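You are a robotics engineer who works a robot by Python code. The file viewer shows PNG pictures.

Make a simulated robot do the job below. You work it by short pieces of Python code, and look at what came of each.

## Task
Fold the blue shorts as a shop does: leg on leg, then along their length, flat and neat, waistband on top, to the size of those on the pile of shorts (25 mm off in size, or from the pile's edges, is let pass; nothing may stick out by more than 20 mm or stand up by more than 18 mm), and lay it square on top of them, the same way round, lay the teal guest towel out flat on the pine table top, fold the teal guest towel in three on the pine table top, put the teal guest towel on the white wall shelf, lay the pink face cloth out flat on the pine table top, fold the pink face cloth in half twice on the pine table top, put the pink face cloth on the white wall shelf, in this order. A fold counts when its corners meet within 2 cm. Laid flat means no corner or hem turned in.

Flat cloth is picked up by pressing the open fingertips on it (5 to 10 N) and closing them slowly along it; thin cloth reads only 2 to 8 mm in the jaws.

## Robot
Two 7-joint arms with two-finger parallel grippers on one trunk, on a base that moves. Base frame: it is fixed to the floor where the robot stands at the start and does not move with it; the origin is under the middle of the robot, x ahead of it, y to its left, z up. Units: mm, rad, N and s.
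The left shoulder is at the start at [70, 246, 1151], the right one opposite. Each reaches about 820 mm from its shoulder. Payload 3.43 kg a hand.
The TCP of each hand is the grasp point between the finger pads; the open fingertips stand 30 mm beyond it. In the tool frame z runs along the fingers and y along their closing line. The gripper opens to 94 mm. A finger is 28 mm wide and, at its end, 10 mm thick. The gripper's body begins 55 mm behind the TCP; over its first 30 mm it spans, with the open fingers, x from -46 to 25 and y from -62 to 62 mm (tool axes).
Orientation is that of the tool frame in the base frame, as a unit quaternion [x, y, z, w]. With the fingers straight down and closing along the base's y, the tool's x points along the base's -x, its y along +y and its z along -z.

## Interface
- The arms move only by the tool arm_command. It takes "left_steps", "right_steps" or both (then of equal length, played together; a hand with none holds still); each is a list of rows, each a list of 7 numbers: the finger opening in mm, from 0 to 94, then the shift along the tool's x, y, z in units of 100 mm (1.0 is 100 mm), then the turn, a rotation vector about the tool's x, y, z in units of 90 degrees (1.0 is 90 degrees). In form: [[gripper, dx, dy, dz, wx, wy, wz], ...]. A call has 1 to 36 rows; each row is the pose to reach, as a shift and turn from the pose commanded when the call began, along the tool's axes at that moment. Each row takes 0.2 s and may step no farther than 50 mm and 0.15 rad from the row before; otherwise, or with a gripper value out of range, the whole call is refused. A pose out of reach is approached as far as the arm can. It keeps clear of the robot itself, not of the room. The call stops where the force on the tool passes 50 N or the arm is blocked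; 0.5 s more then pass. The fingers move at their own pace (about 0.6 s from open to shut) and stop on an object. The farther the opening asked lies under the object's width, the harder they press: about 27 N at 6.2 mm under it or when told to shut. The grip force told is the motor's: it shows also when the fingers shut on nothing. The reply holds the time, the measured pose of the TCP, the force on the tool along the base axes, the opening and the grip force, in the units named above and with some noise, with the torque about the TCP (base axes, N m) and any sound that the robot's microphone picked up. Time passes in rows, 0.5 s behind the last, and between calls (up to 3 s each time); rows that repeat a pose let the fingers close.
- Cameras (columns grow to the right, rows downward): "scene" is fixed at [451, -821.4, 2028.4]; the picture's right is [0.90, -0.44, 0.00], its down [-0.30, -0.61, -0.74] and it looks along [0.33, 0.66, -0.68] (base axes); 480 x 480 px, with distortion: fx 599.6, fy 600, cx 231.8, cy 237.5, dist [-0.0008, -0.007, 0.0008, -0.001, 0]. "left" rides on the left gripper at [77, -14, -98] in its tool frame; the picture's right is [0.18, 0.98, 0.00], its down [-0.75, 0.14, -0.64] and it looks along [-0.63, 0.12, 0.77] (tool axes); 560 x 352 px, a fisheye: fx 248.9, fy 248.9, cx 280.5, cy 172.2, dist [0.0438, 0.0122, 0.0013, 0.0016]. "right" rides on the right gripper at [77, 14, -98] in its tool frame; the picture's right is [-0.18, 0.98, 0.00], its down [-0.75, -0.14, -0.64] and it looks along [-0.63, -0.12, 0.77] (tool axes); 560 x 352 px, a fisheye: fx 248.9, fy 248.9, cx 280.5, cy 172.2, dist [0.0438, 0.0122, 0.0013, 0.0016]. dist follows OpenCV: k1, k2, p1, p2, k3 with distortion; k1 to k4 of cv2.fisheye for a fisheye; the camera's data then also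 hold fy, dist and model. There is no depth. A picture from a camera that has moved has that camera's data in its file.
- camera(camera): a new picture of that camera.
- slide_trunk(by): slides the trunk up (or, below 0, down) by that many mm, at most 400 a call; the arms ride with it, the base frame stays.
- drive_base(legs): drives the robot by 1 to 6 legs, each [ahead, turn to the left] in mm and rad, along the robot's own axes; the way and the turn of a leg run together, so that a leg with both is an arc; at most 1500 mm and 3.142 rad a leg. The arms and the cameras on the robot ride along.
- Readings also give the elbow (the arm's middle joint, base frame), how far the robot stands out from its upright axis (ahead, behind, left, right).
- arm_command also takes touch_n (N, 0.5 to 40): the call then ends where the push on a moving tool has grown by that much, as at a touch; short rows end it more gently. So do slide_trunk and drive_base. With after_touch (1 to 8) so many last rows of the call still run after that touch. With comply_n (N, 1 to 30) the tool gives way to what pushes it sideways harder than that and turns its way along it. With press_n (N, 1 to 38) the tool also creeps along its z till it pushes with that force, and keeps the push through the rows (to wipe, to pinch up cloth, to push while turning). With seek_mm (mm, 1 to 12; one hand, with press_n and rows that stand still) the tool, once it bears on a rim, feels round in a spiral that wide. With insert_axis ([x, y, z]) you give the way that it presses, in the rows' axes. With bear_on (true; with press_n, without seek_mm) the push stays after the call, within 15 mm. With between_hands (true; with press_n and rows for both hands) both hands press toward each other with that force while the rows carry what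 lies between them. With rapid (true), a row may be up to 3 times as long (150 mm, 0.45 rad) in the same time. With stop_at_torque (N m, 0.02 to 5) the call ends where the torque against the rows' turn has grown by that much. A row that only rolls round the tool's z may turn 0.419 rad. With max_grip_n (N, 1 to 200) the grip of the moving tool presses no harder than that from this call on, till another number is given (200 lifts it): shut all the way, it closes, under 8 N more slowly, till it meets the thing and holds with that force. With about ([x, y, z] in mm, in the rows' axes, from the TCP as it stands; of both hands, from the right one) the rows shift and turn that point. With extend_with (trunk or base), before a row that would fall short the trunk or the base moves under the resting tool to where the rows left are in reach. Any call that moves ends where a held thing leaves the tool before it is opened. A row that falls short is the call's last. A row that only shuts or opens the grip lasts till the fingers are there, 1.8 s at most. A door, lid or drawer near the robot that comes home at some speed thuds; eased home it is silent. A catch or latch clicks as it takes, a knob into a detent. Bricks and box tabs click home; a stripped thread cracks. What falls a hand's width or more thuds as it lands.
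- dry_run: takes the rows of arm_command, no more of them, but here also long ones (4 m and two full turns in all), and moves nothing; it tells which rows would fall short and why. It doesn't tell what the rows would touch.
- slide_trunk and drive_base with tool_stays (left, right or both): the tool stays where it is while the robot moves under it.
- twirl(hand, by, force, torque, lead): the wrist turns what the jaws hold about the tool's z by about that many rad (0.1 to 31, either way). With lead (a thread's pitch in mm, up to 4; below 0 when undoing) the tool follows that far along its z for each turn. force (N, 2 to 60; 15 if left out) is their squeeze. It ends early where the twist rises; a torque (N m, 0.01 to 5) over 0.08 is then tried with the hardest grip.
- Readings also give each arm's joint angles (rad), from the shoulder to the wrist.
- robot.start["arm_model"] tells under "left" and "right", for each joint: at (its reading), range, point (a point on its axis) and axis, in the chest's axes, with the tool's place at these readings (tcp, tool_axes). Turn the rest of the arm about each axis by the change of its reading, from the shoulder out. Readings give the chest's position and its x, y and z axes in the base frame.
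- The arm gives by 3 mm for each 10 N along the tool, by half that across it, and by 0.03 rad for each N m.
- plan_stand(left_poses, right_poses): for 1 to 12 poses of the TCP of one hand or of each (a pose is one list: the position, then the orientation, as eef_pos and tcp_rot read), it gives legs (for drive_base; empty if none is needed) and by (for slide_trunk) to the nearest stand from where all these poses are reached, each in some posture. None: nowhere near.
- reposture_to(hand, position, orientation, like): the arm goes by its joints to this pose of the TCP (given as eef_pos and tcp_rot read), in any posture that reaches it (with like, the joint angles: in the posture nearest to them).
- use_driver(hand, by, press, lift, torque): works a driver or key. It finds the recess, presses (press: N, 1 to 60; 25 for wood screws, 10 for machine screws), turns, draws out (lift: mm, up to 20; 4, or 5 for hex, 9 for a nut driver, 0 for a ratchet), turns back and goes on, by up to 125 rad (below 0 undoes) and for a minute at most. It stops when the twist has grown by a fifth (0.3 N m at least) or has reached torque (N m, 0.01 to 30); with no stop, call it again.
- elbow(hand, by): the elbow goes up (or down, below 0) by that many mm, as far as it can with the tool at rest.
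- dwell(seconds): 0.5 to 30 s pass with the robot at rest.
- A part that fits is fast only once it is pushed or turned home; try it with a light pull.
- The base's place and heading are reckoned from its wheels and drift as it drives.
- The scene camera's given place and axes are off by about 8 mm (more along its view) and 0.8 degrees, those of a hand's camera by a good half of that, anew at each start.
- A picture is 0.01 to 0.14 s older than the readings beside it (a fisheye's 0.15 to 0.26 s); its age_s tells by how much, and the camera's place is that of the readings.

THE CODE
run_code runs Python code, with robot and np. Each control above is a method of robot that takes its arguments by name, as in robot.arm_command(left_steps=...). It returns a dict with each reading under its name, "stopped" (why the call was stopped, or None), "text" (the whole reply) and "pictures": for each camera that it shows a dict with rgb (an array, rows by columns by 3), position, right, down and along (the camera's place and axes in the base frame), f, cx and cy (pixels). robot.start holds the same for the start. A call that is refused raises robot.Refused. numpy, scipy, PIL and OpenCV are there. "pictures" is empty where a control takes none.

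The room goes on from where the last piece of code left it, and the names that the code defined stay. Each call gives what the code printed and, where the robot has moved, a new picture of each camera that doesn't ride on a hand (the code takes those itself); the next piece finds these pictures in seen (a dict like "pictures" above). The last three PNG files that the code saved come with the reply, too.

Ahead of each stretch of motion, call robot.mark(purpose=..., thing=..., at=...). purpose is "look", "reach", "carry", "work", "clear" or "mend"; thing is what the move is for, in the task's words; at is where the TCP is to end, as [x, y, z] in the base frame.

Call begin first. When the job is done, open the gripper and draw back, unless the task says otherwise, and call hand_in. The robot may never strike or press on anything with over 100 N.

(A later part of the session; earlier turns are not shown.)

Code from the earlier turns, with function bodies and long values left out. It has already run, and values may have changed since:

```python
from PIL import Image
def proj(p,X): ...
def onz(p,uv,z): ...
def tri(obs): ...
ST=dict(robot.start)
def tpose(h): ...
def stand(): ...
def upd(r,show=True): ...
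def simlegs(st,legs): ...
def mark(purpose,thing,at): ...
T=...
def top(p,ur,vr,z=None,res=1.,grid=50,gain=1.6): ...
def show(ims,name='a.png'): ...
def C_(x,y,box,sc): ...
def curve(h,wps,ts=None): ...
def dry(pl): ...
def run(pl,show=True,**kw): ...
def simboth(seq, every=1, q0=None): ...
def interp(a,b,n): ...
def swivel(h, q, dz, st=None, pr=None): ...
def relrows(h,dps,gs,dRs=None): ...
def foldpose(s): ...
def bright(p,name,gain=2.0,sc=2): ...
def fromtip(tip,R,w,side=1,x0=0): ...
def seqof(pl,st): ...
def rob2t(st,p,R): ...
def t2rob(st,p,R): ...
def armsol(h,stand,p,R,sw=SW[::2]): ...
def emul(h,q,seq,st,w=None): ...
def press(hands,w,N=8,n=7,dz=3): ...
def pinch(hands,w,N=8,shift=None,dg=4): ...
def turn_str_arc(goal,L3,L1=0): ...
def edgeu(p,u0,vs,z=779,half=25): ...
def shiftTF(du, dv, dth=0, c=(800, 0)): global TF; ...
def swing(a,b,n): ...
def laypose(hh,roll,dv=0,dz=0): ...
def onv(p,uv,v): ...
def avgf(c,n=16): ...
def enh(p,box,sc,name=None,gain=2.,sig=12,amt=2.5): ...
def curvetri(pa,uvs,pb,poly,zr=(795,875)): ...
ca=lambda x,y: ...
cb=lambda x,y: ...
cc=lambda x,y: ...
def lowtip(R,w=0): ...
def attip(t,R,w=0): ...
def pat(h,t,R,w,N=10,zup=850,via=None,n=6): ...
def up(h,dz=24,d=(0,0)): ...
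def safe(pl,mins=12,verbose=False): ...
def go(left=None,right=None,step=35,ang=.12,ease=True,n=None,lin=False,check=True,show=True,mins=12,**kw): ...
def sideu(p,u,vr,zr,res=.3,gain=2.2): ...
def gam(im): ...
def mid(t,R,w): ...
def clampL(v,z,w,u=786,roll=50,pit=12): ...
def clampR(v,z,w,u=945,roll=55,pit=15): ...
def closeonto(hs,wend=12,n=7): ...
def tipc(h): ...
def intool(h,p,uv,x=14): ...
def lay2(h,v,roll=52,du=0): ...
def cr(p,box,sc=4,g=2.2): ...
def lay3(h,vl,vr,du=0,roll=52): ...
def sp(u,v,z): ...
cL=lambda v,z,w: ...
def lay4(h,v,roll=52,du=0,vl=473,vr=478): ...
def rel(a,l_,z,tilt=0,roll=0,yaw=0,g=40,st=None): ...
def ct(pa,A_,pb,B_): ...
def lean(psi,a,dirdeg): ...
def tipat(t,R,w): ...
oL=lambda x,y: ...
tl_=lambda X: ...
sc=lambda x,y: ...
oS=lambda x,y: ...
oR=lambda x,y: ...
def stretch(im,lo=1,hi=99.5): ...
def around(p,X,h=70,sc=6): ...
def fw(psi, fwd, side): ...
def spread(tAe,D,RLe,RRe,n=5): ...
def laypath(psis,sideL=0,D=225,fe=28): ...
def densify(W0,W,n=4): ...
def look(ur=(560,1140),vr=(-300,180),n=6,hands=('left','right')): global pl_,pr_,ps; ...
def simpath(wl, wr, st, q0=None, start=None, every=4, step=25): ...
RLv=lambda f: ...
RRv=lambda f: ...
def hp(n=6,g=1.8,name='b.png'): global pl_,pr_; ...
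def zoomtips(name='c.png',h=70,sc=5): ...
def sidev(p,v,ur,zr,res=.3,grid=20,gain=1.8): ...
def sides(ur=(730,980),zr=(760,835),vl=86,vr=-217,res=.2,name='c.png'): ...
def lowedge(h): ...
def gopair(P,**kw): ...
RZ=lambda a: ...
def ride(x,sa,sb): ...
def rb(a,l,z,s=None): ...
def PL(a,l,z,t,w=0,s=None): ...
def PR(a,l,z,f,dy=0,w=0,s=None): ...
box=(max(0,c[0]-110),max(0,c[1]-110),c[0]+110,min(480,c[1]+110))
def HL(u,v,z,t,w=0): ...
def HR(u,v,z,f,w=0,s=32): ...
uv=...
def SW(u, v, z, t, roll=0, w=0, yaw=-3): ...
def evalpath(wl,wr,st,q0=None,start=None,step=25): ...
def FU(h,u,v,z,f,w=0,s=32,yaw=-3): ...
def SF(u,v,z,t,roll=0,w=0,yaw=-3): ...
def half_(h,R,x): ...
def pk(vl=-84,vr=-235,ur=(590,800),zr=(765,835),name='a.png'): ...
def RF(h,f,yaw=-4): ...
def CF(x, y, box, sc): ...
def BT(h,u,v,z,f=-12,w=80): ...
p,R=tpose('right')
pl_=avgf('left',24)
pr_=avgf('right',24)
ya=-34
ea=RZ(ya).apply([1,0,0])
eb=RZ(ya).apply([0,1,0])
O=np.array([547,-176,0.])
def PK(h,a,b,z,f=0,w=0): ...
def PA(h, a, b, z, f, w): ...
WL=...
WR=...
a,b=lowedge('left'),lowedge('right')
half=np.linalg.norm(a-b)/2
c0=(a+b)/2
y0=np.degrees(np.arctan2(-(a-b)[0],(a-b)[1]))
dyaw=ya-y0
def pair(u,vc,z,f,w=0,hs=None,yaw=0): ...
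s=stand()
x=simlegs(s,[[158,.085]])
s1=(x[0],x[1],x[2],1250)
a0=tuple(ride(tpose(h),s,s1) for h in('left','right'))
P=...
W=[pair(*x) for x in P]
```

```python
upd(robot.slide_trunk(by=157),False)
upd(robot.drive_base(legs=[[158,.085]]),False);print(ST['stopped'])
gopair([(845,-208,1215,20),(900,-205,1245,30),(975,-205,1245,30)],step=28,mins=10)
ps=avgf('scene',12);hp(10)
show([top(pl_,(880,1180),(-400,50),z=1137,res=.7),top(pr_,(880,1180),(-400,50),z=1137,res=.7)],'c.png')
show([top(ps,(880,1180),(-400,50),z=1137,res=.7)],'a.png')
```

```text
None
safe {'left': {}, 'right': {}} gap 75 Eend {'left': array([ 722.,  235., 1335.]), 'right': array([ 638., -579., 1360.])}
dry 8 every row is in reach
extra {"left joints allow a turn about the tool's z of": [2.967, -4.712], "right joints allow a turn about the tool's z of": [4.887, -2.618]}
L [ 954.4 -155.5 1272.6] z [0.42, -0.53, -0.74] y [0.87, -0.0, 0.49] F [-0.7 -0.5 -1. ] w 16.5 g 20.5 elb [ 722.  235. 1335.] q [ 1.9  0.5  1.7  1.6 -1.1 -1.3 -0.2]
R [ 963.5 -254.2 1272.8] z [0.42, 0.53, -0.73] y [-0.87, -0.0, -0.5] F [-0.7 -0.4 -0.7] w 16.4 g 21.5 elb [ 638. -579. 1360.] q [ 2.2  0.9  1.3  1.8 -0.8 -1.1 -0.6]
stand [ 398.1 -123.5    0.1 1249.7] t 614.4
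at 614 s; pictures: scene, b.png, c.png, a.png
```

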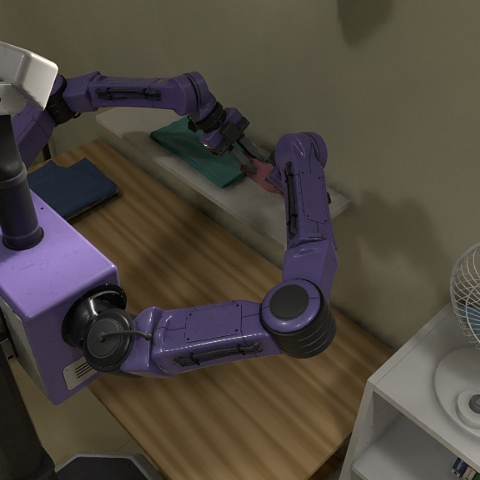

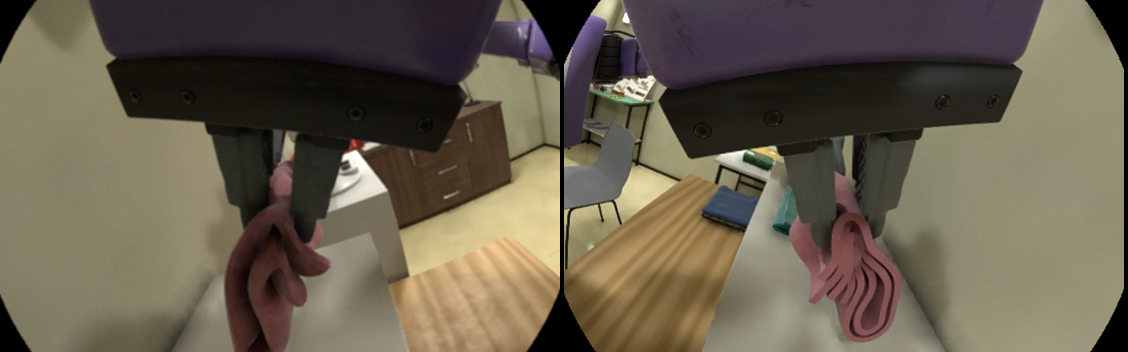

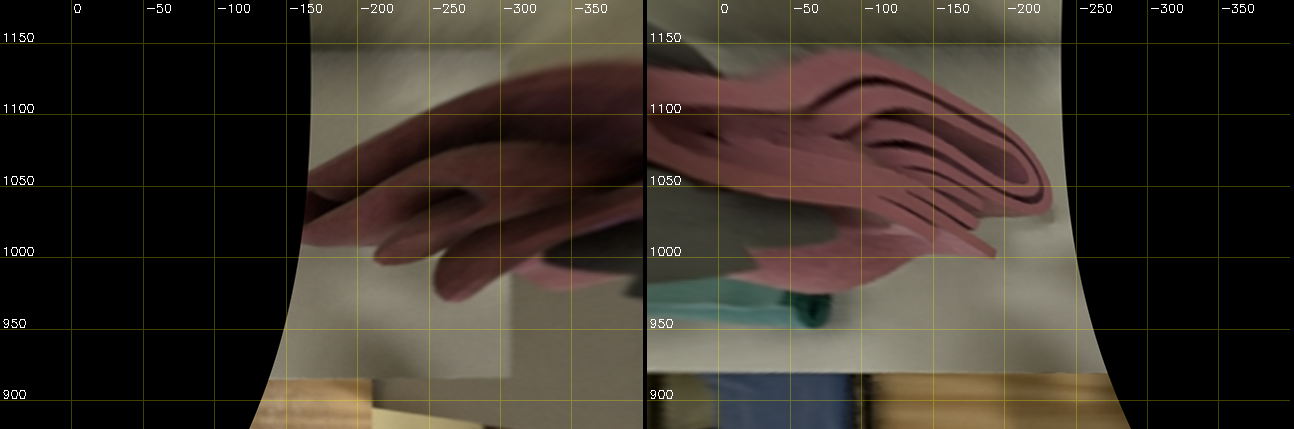

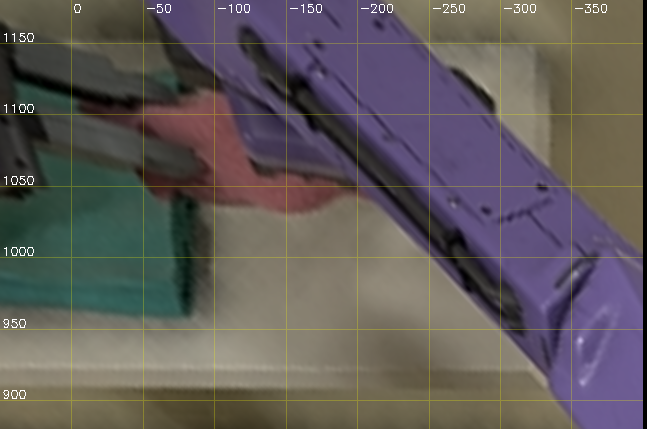

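```python
gopair([(1040,-201,1232,28),(1084,-199,1206,24),(1066,-199,1192,14),(1046,-199,1183,0),(1028,-199,1178,-9)],step=18,mins=5)
hp(10)
Image.fromarray(np.vstack([sidev(pl_,-125,(950,1150),(1120,1215),res=.25,gain=2.2),sidev(pr_,-263,(950,1150),(1120,1215),res=.25)])).save('c.png')
```

```text
safe {'left': {'shelf': 85, 'wall': 46}, 'right': {'shelf': 85, 'wall': 37}} gap 77 Eend {'left': array([ 750.,   77., 1301.]), 'right': array([ 742., -436., 1325.])}
dry 14 every row is in reach
extra {"left joints allow a turn about the tool's z of": [2.793, -3.491], "right joints allow a turn about the tool's z of": [3.84, -2.793]}
L [1028.8 -149.7 1211.6] z [-0.13, -0.53, -0.84] y [0.99, 0.0, -0.15] F [ 0.2  0.  -0.3] w 15.8 g 18.2 elb [ 749.   77. 1303.] q [ 1.7 -0.1  1.7  0.4 -0.4 -2.  -0.3]
R [1038.5 -249.  1211. ] z [-0.12, 0.53, -0.84] y [-0.99, 0.01, 0.15] F [0.5 0.2 0. ] w 15.8 g 19.6 elb [ 740. -435. 1329.] q [ 1.9  0.3  1.3  0.7 -0.  -1.9 -0.5]
stand [ 398.1 -123.5    0.1 1248.4] t 618.3
at 618 s; pictures: scene, b.png, c.png
```

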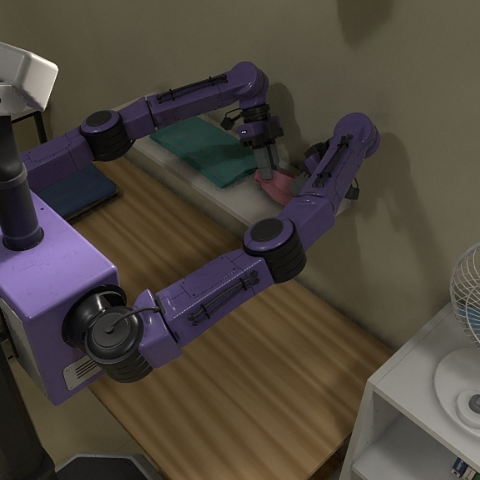

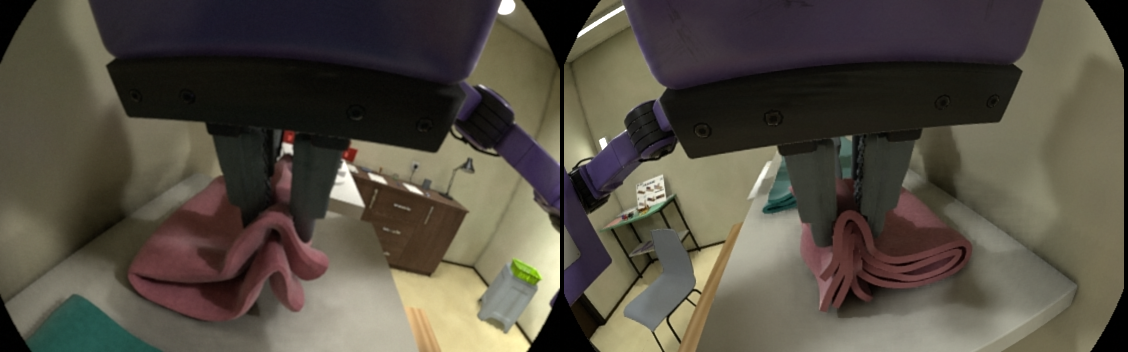

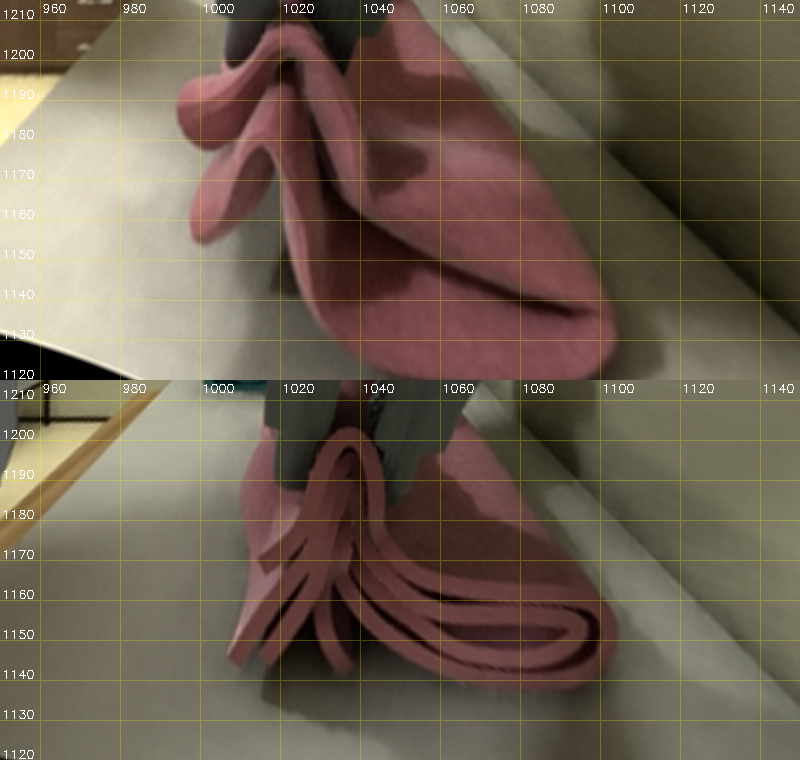

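```python
gopair([(1024,-199,1187,-9),(1010,-199,1186,-11),(1014,-199,1177,-11),(1022,-199,1170,-9)],step=8,mins=5)
hp(10)
Image.fromarray(np.vstack([sidev(pl_,-125,(950,1150),(1120,1215),res=.25,gain=2.2),sidev(pr_,-263,(950,1150),(1120,1215),res=.25)])).save('c.png')
```

```text
safe {'left': {'shelf': 77, 'wall': 47}, 'right': {'shelf': 77, 'wall': 38}} gap 77 Eend {'left': array([ 753.,   99., 1297.]), 'right': array([ 738., -447., 1327.])}
dry 7 every row is in reach
extra {"left joints allow a turn about the tool's z of": [2.793, -3.491], "right joints allow a turn about the tool's z of": [3.84, -2.967]}
L [1022.6 -149.1 1202.8] z [-0.14, -0.53, -0.84] y [0.99, -0.0, -0.16] F [ 0.   0.1 -0.5] w 15.8 g 18.2 elb [ 753.   98. 1294.] q [ 1.7  0.   1.8  0.6 -0.5 -1.9 -0.3]
R [1031.  -249.2 1202.7] z [-0.14, 0.53, -0.83] y [-0.99, -0.0, 0.17] F [-0.3  0.3  0.3] w 15.8 g 19.5 elb [ 739. -448. 1323.] q [ 1.9  0.4  1.3  0.8 -0.1 -1.9 -0.5]
stand [ 398.1 -123.5    0.1 1249.6] t 620.2
at 620 s; pictures: scene, b.png, c.png
```

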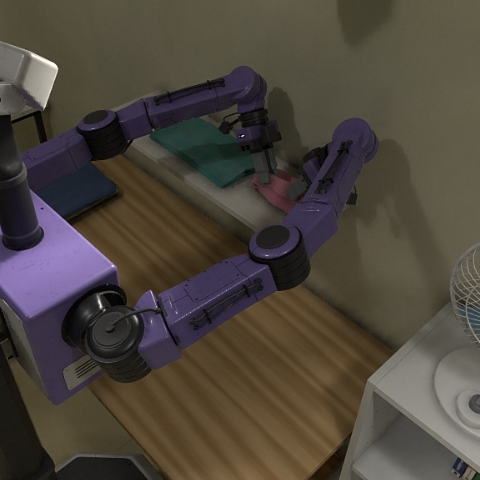

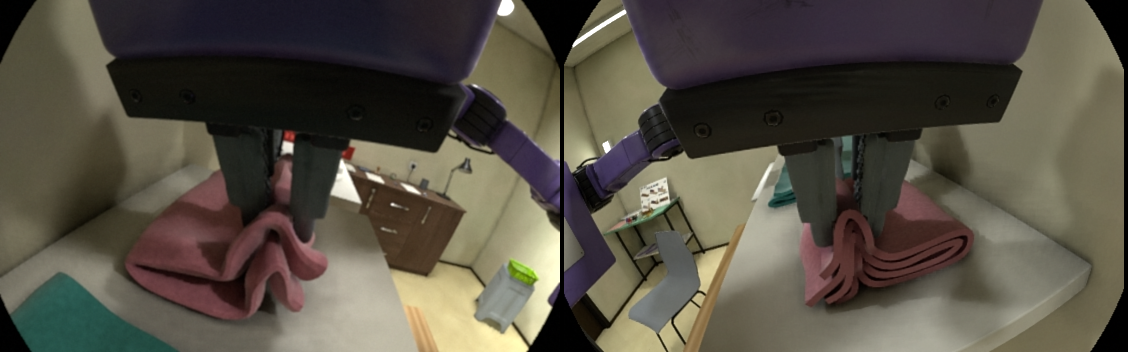

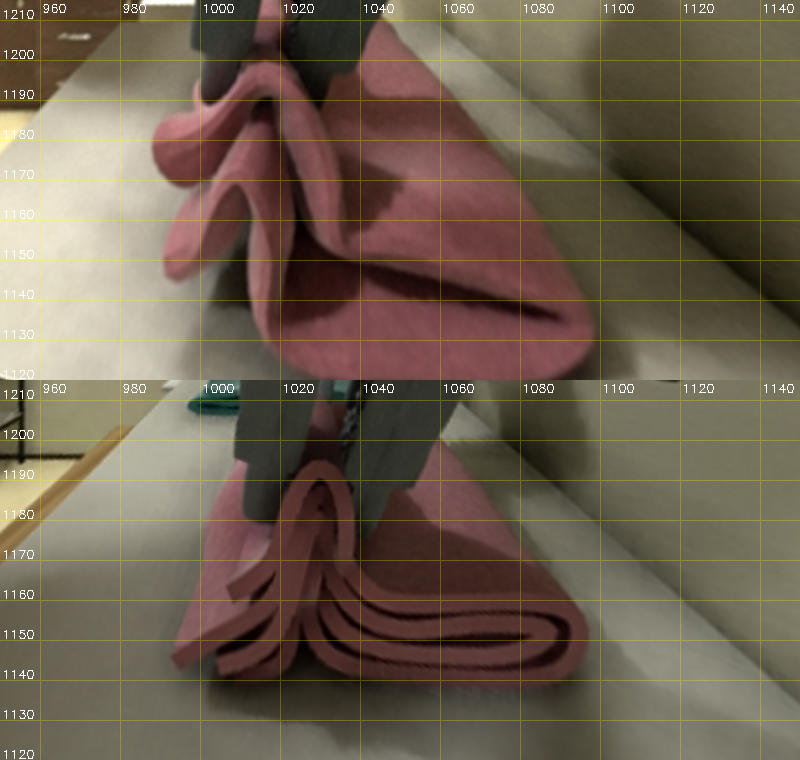

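```python
gopair([(1027,-199,1161,-6),(1029,-199,1153,0)],step=8,check=False,show=False);print(ST['left_force'],ST['right_force'])
mark('clear','pink face cloth',pair(1004,-199,1185,0)[1][0])
gopair([(1029,-199,1152.5,0,17),(1018,-199,1152.5,0,40),(1007,-199,1152.5,0,62),(1006,-199,1164,0,64),(1006,-199,1184,0,64)],step=8,check=False)
ps=avgf('scene',12);hp(12)
Image.fromarray(np.vstack([sidev(pl_,-122,(940,1140),(1120,1195),res=.17,gain=2.2),sidev(pr_,-265,(940,1140),(1120,1195),res=.17)])).save('c.png')
```

```text
[-0.8, 0.3, 3.4] [-0.3, -0.6, 5.4]
extra {"left joints allow a turn about the tool's z of": [2.967, -3.84], "right joints allow a turn about the tool's z of": [4.189, -2.967]}
L [1003.3 -149.6 1214.8] z [-0.0, -0.53, -0.85] y [1.0, -0.0, -0.0] F [-0.8  0.3 -0.5] w 63.4 g 0.0 elb [ 751.  159. 1298.] q [ 1.7  0.2  1.7  1.  -0.6 -1.7 -0.3]
R [1011.4 -248.8 1213.6] z [0.0, 0.53, -0.85] y [-1.0, -0.0, -0.0] F [ 0.2 -0.3 -0.7] w 63.1 g 0.1 elb [ 712. -498. 1342.] q [ 2.   0.6  1.3  1.1 -0.3 -1.6 -0.6]
stand [ 398.1 -123.5    0.1 1248.9] t 623.8
at 624 s; pictures: scene, b.png, c.png
```

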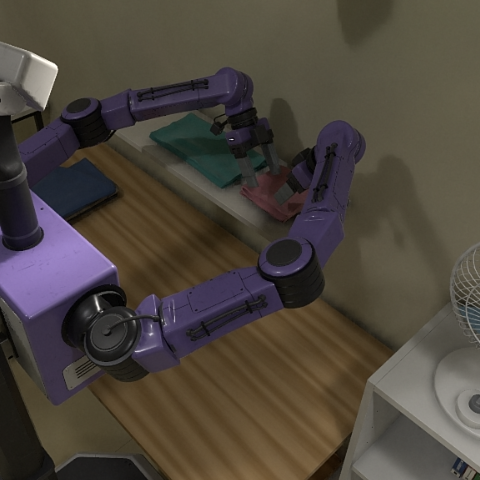

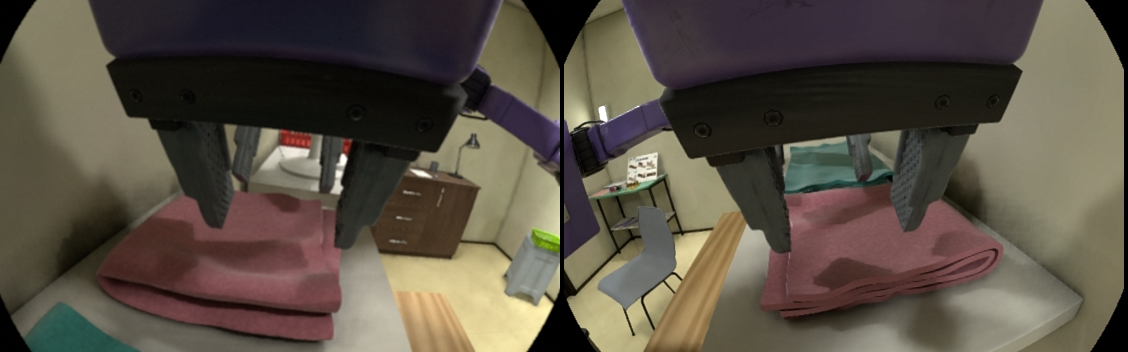

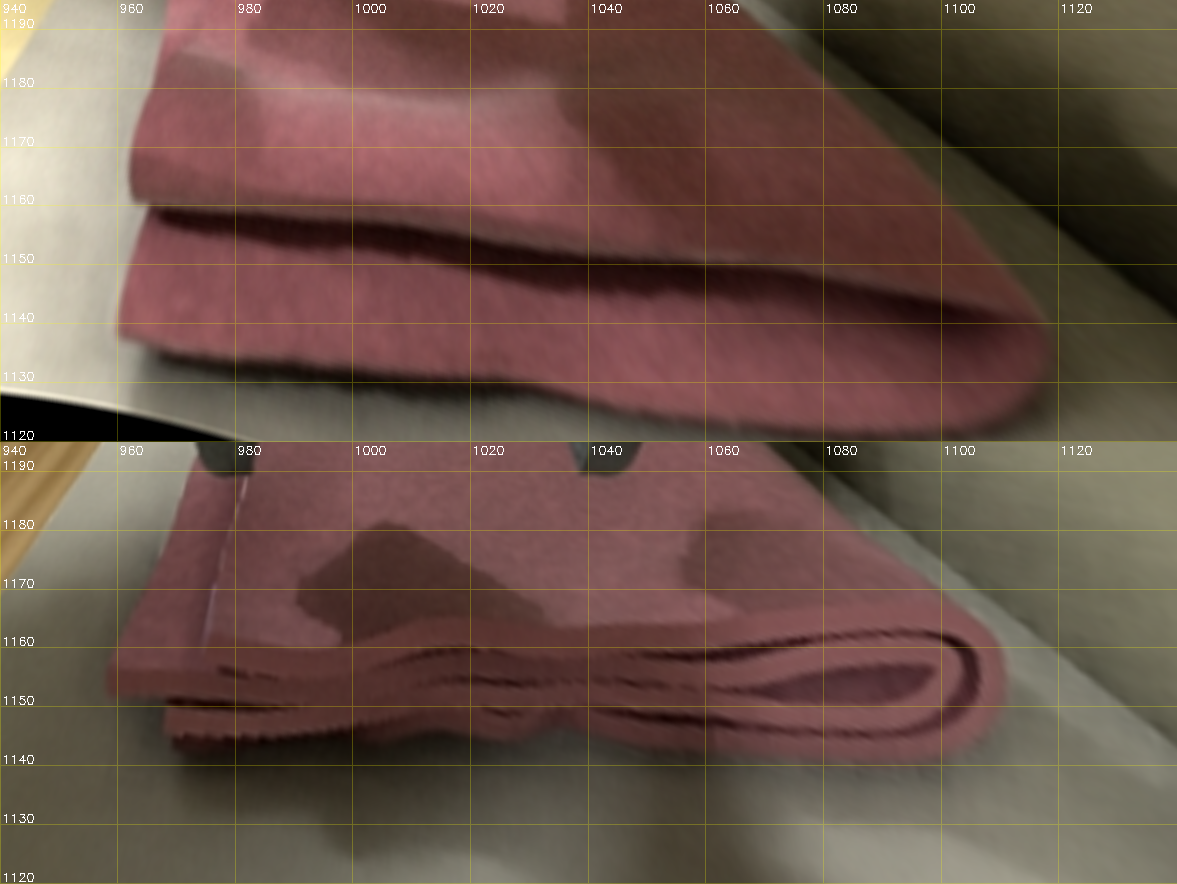

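```python
pl_=avgf('left',24);pr_=avgf('right',24)
X=(970,-263,1150)
a,br=around(pr_,X,30,12);c,bl=around(pl_,X,20,18);show([a,c],'a.png');print(br,bl)
Image.fromarray(enh(pr_,(110,10,380,185),5,None,1.9,10,1.2)[::-1,::-1]).save('b.png')
print(pl_['position'],pr_['position'])
```

```text
(310, 13, 370, 73) (219, 118, 259, 158)
[ 987.9  -30.9 1257.4] [ 998.7 -365.9 1255.5]
at 624 s; pictures: a.png, b.png
```

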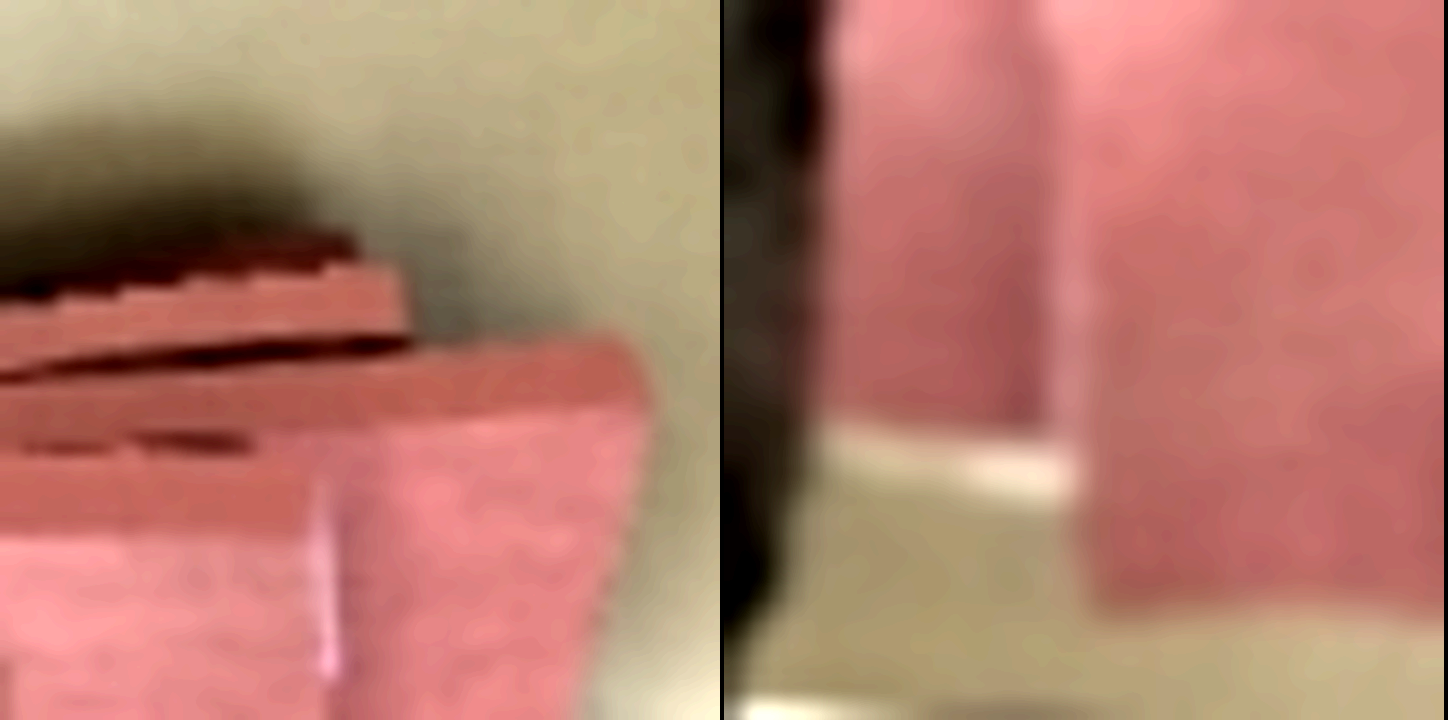

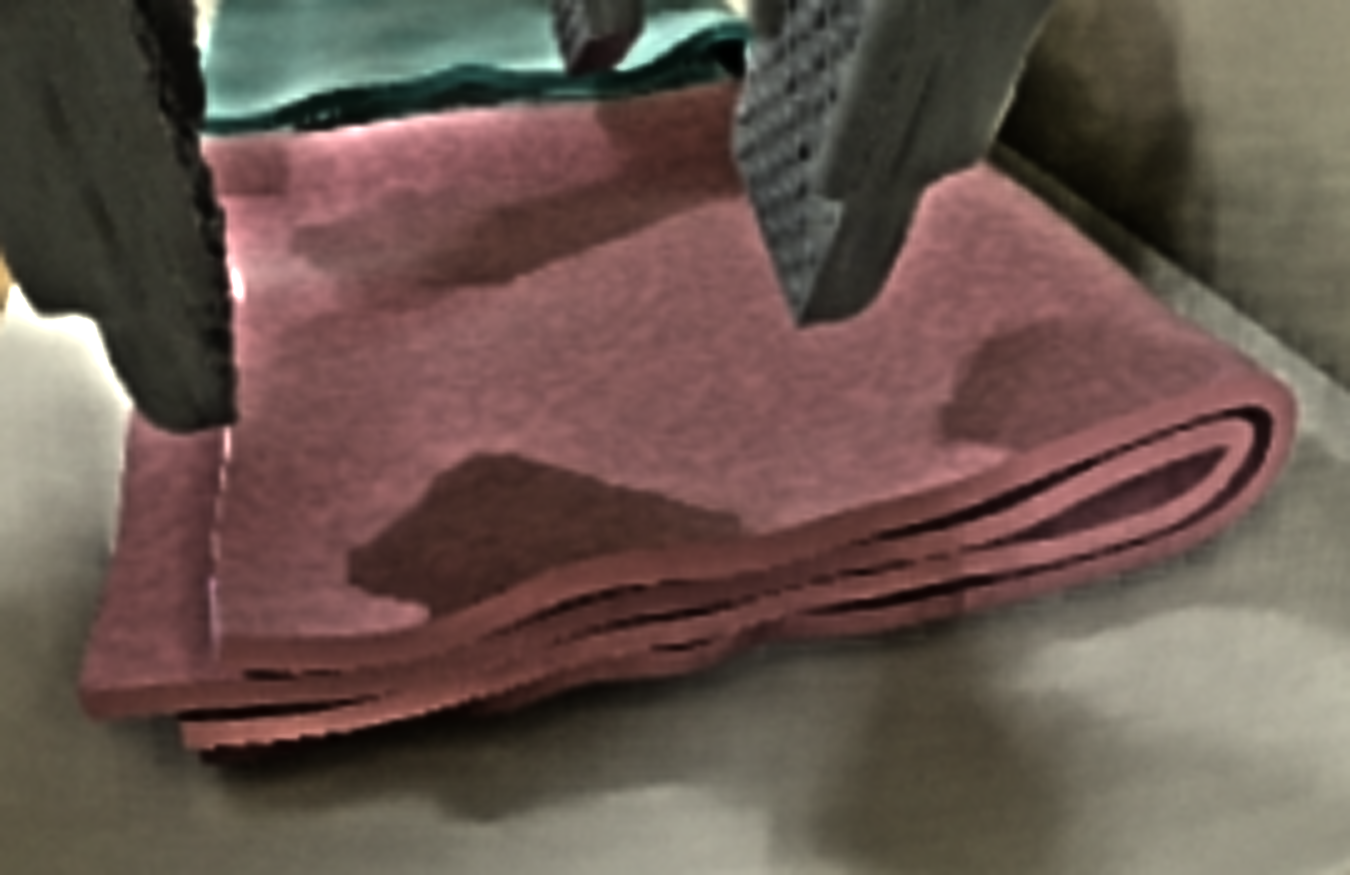

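```python
P3,e3=tri([(pr_,C_(638,375,br,12)),(pl_,C_(805-724,390,bl,18))]);P4,e4=tri([(pr_,C_(318,500,br,12)),(pl_,C_(1090-724,585,bl,18))])
P2=onz(pr_,C_(403,300,br,12),1144.5)[0];P1=onz(pr_,C_(355,262,br,12),1140)[0]
print(P1,P2,P3,e3,P4,e4)
Ps=np.array([P1,P2,P3,P4]);print(np.linalg.norm(Ps[:,None,:2]-Ps[None,:,:2],axis=-1).round(1));print(np.linalg.norm(Ps[:,None]-Ps[None],axis=-1).round(1))
```

```text
[ 968.2 -260.4 1140. ] [ 966.9 -261.7 1144.5] [ 955.4 -262.6 1152.9] [np.float64(1.9534064495353225), np.float64(1.9534064495350505)] [ 973.1 -265.5 1161.3] [np.float64(1.8524255151712206), np.float64(1.8524255151712503)]
[[ 0.   1.8 12.9  7.1]
 [ 1.8  0.  11.5  7.3]
 [12.9 11.5  0.  17.9]
 [ 7.1  7.3 17.9  0. ]]
[[ 0.   4.8 18.2 22.4]
 [ 4.8  0.  14.2 18.3]
 [18.2 14.2  0.  19.7]
 [22.4 18.3 19.7  0. ]]
at 624 s; pictures: none, as the robot has not moved
```

```python
for z3,z4 in((1148,1152.5),(1150,1155),(1152,1158)):
    A=onz(pr_,C_(638,375,br,12),z3)[0];B=onz(pr_,C_(318,500,br,12),z4)[0];print(A.round(1),B.round(1),np.linalg.norm((A-B)[:2]).round(1),np.linalg.norm(A-B).round(1),'P1-P4',np.linalg.norm(P1-B).round(1),'P1-P3',np.linalg.norm(P1-A).round(1))
# scale check on the fingers: opening as seen by this camera
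p,R=tpose('right');T=[p+R.apply([14,s*ST['right_opening' if 'right_opening' in ST else [k for k in ST if k.startswith('right') and 'open' in k][0]]/2,30]) for s in(1,-1)]
uv=proj(pr_,T);box=(110,10,380,185);print([( (box[2]-x-.5)*5,(box[3]-y-.5)*5) for x,y in uv.round(1)])
```

```text
[ 955.6 -258.3 1148. ] [ 972.7 -256.6 1152.5] 17.2 17.8 P1-P4 13.9 P1-P3 15.0
[ 956.4 -260.3 1150. ] [ 973.4 -259.3 1155. ] 17.0 17.7 P1-P4 15.9 P1-P3 15.4
[ 957.2 -262.3 1152. ] [ 974.1 -262.4 1158. ] 16.9 18.0 P1-P4 19.1 P1-P3 16.4
Traceback (most recent call last):
  File "code234", line 4, in <module>
    p,R=tpose('right');T=[p+R.apply([14,s*ST['right_opening' if 'right_opening' in ST else [k for k in ST if k.startswith('right') and 'open' in k][0]]/2,30]) for s in(1,-1)]
                                                                                           ~~~~~~~~~~~~~~~~~~~~~~~~~~~~~~~~~~~~~~~~~~~~~~~~~~~~~~~~^^^
IndexError: list index out of range
at 624 s; pictures: none, as the robot has not moved
```

```python
L=mid((830,-40,1225),RLv(15),64);Rr=mid((830,-300,1225),RRv(15),64)
mark('clear','pink face cloth',Rr[0])
go(left=[mid((985,-145,1210),RLv(5),64),L],right=[mid((990,-252,1210),RRv(5),64),Rr],step=32)
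ps=avgf('scene',24);hp(10)
show([top(ps,(890,1170),(-360,280),z=1152,res=.55)],'a.png')
show([top(ps,(640,1100),(390,800),z=825,res=.6),cr(ps,(0,145,130,240),6,2.2)],'c.png')
```

```text
safe {'left': {'shelf': 96}, 'right': {'shelf': 95, 'wall': 96}} gap 80 Eend {'left': array([ 641.,  350., 1304.]), 'right': array([ 556., -638., 1320.])}
dry 9 every row is in reach
extra {"left joints allow a turn about the tool's z of": [3.316, -3.84], "right joints allow a turn about the tool's z of": [3.491, -2.793]}
L [ 821.1  -37.  1256.5] z [0.22, -0.53, -0.82] y [0.97, 0.0, 0.26] F [-0.5 -0.4 -0.8] w 63.4 g 0.0 elb [ 641.  350. 1305.] q [ 1.8  1.   1.8  2.1 -0.8 -1.5  0. ]
R [ 822.1 -303.4 1256.3] z [0.22, 0.53, -0.82] y [-0.97, -0.0, -0.26] F [-0.4 -0.9 -1.2] w 63.1 g 0.0 elb [ 557. -637. 1321.] q [ 2.3  1.3  1.3  2.1 -0.6 -1.5 -0.3]
stand [ 398.1 -123.5    0.1 1249.5] t 626.1
at 626 s; pictures: scene, b.png, a.png, c.png
```

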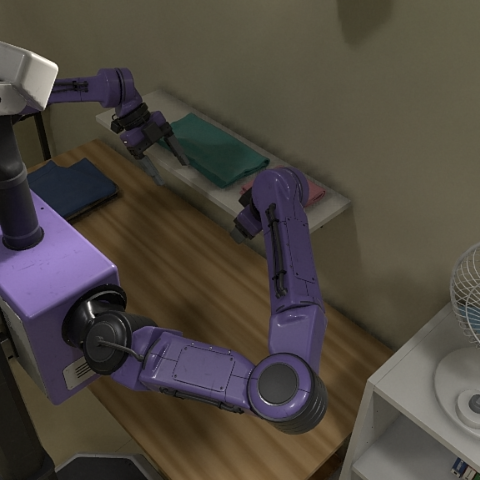

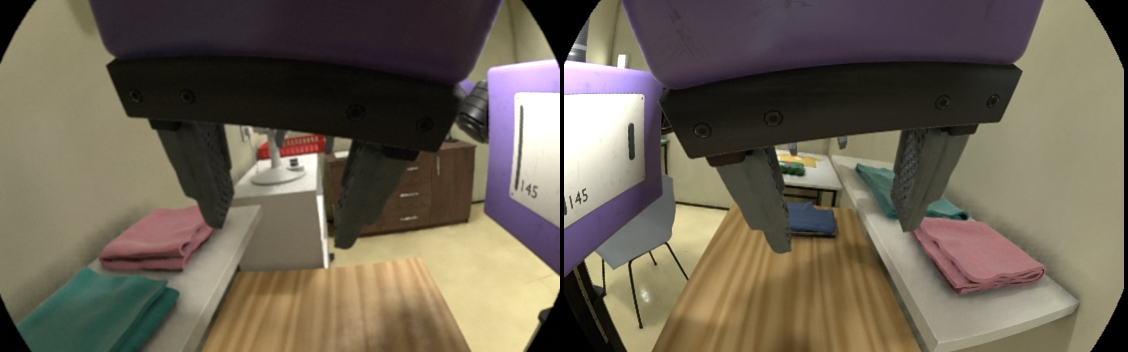

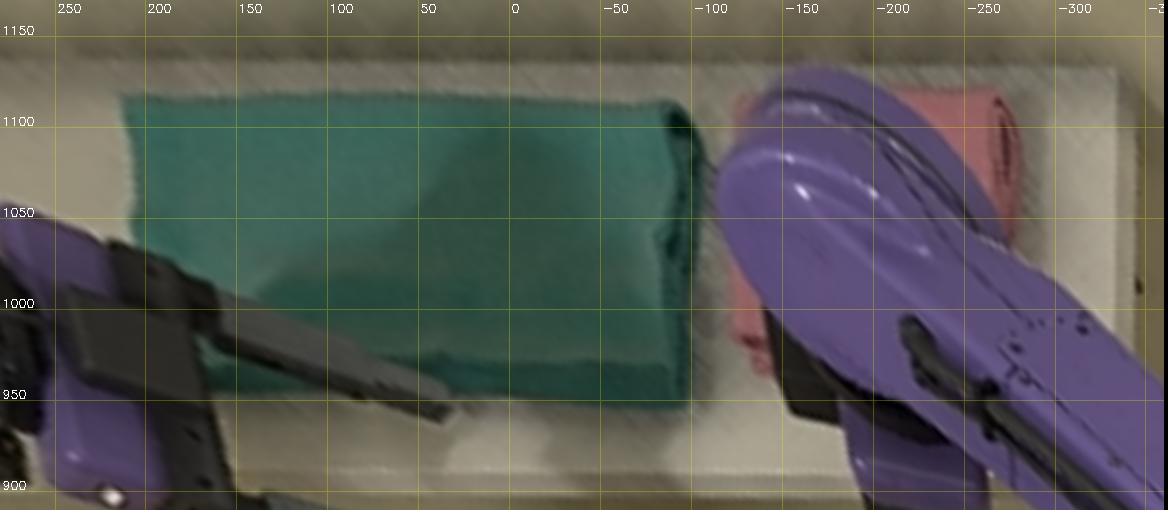

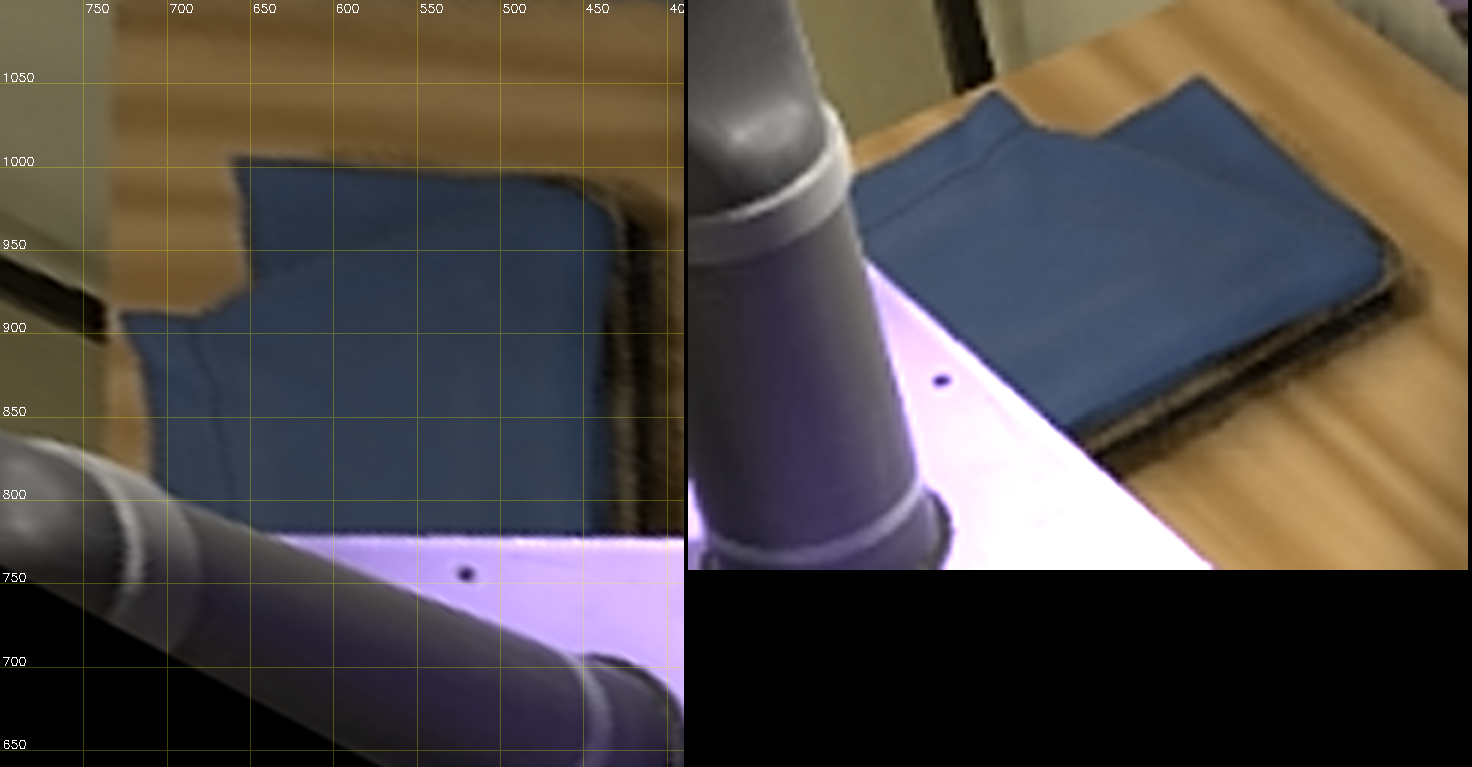

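Request:
hand_in()

```text
Handed in.
```

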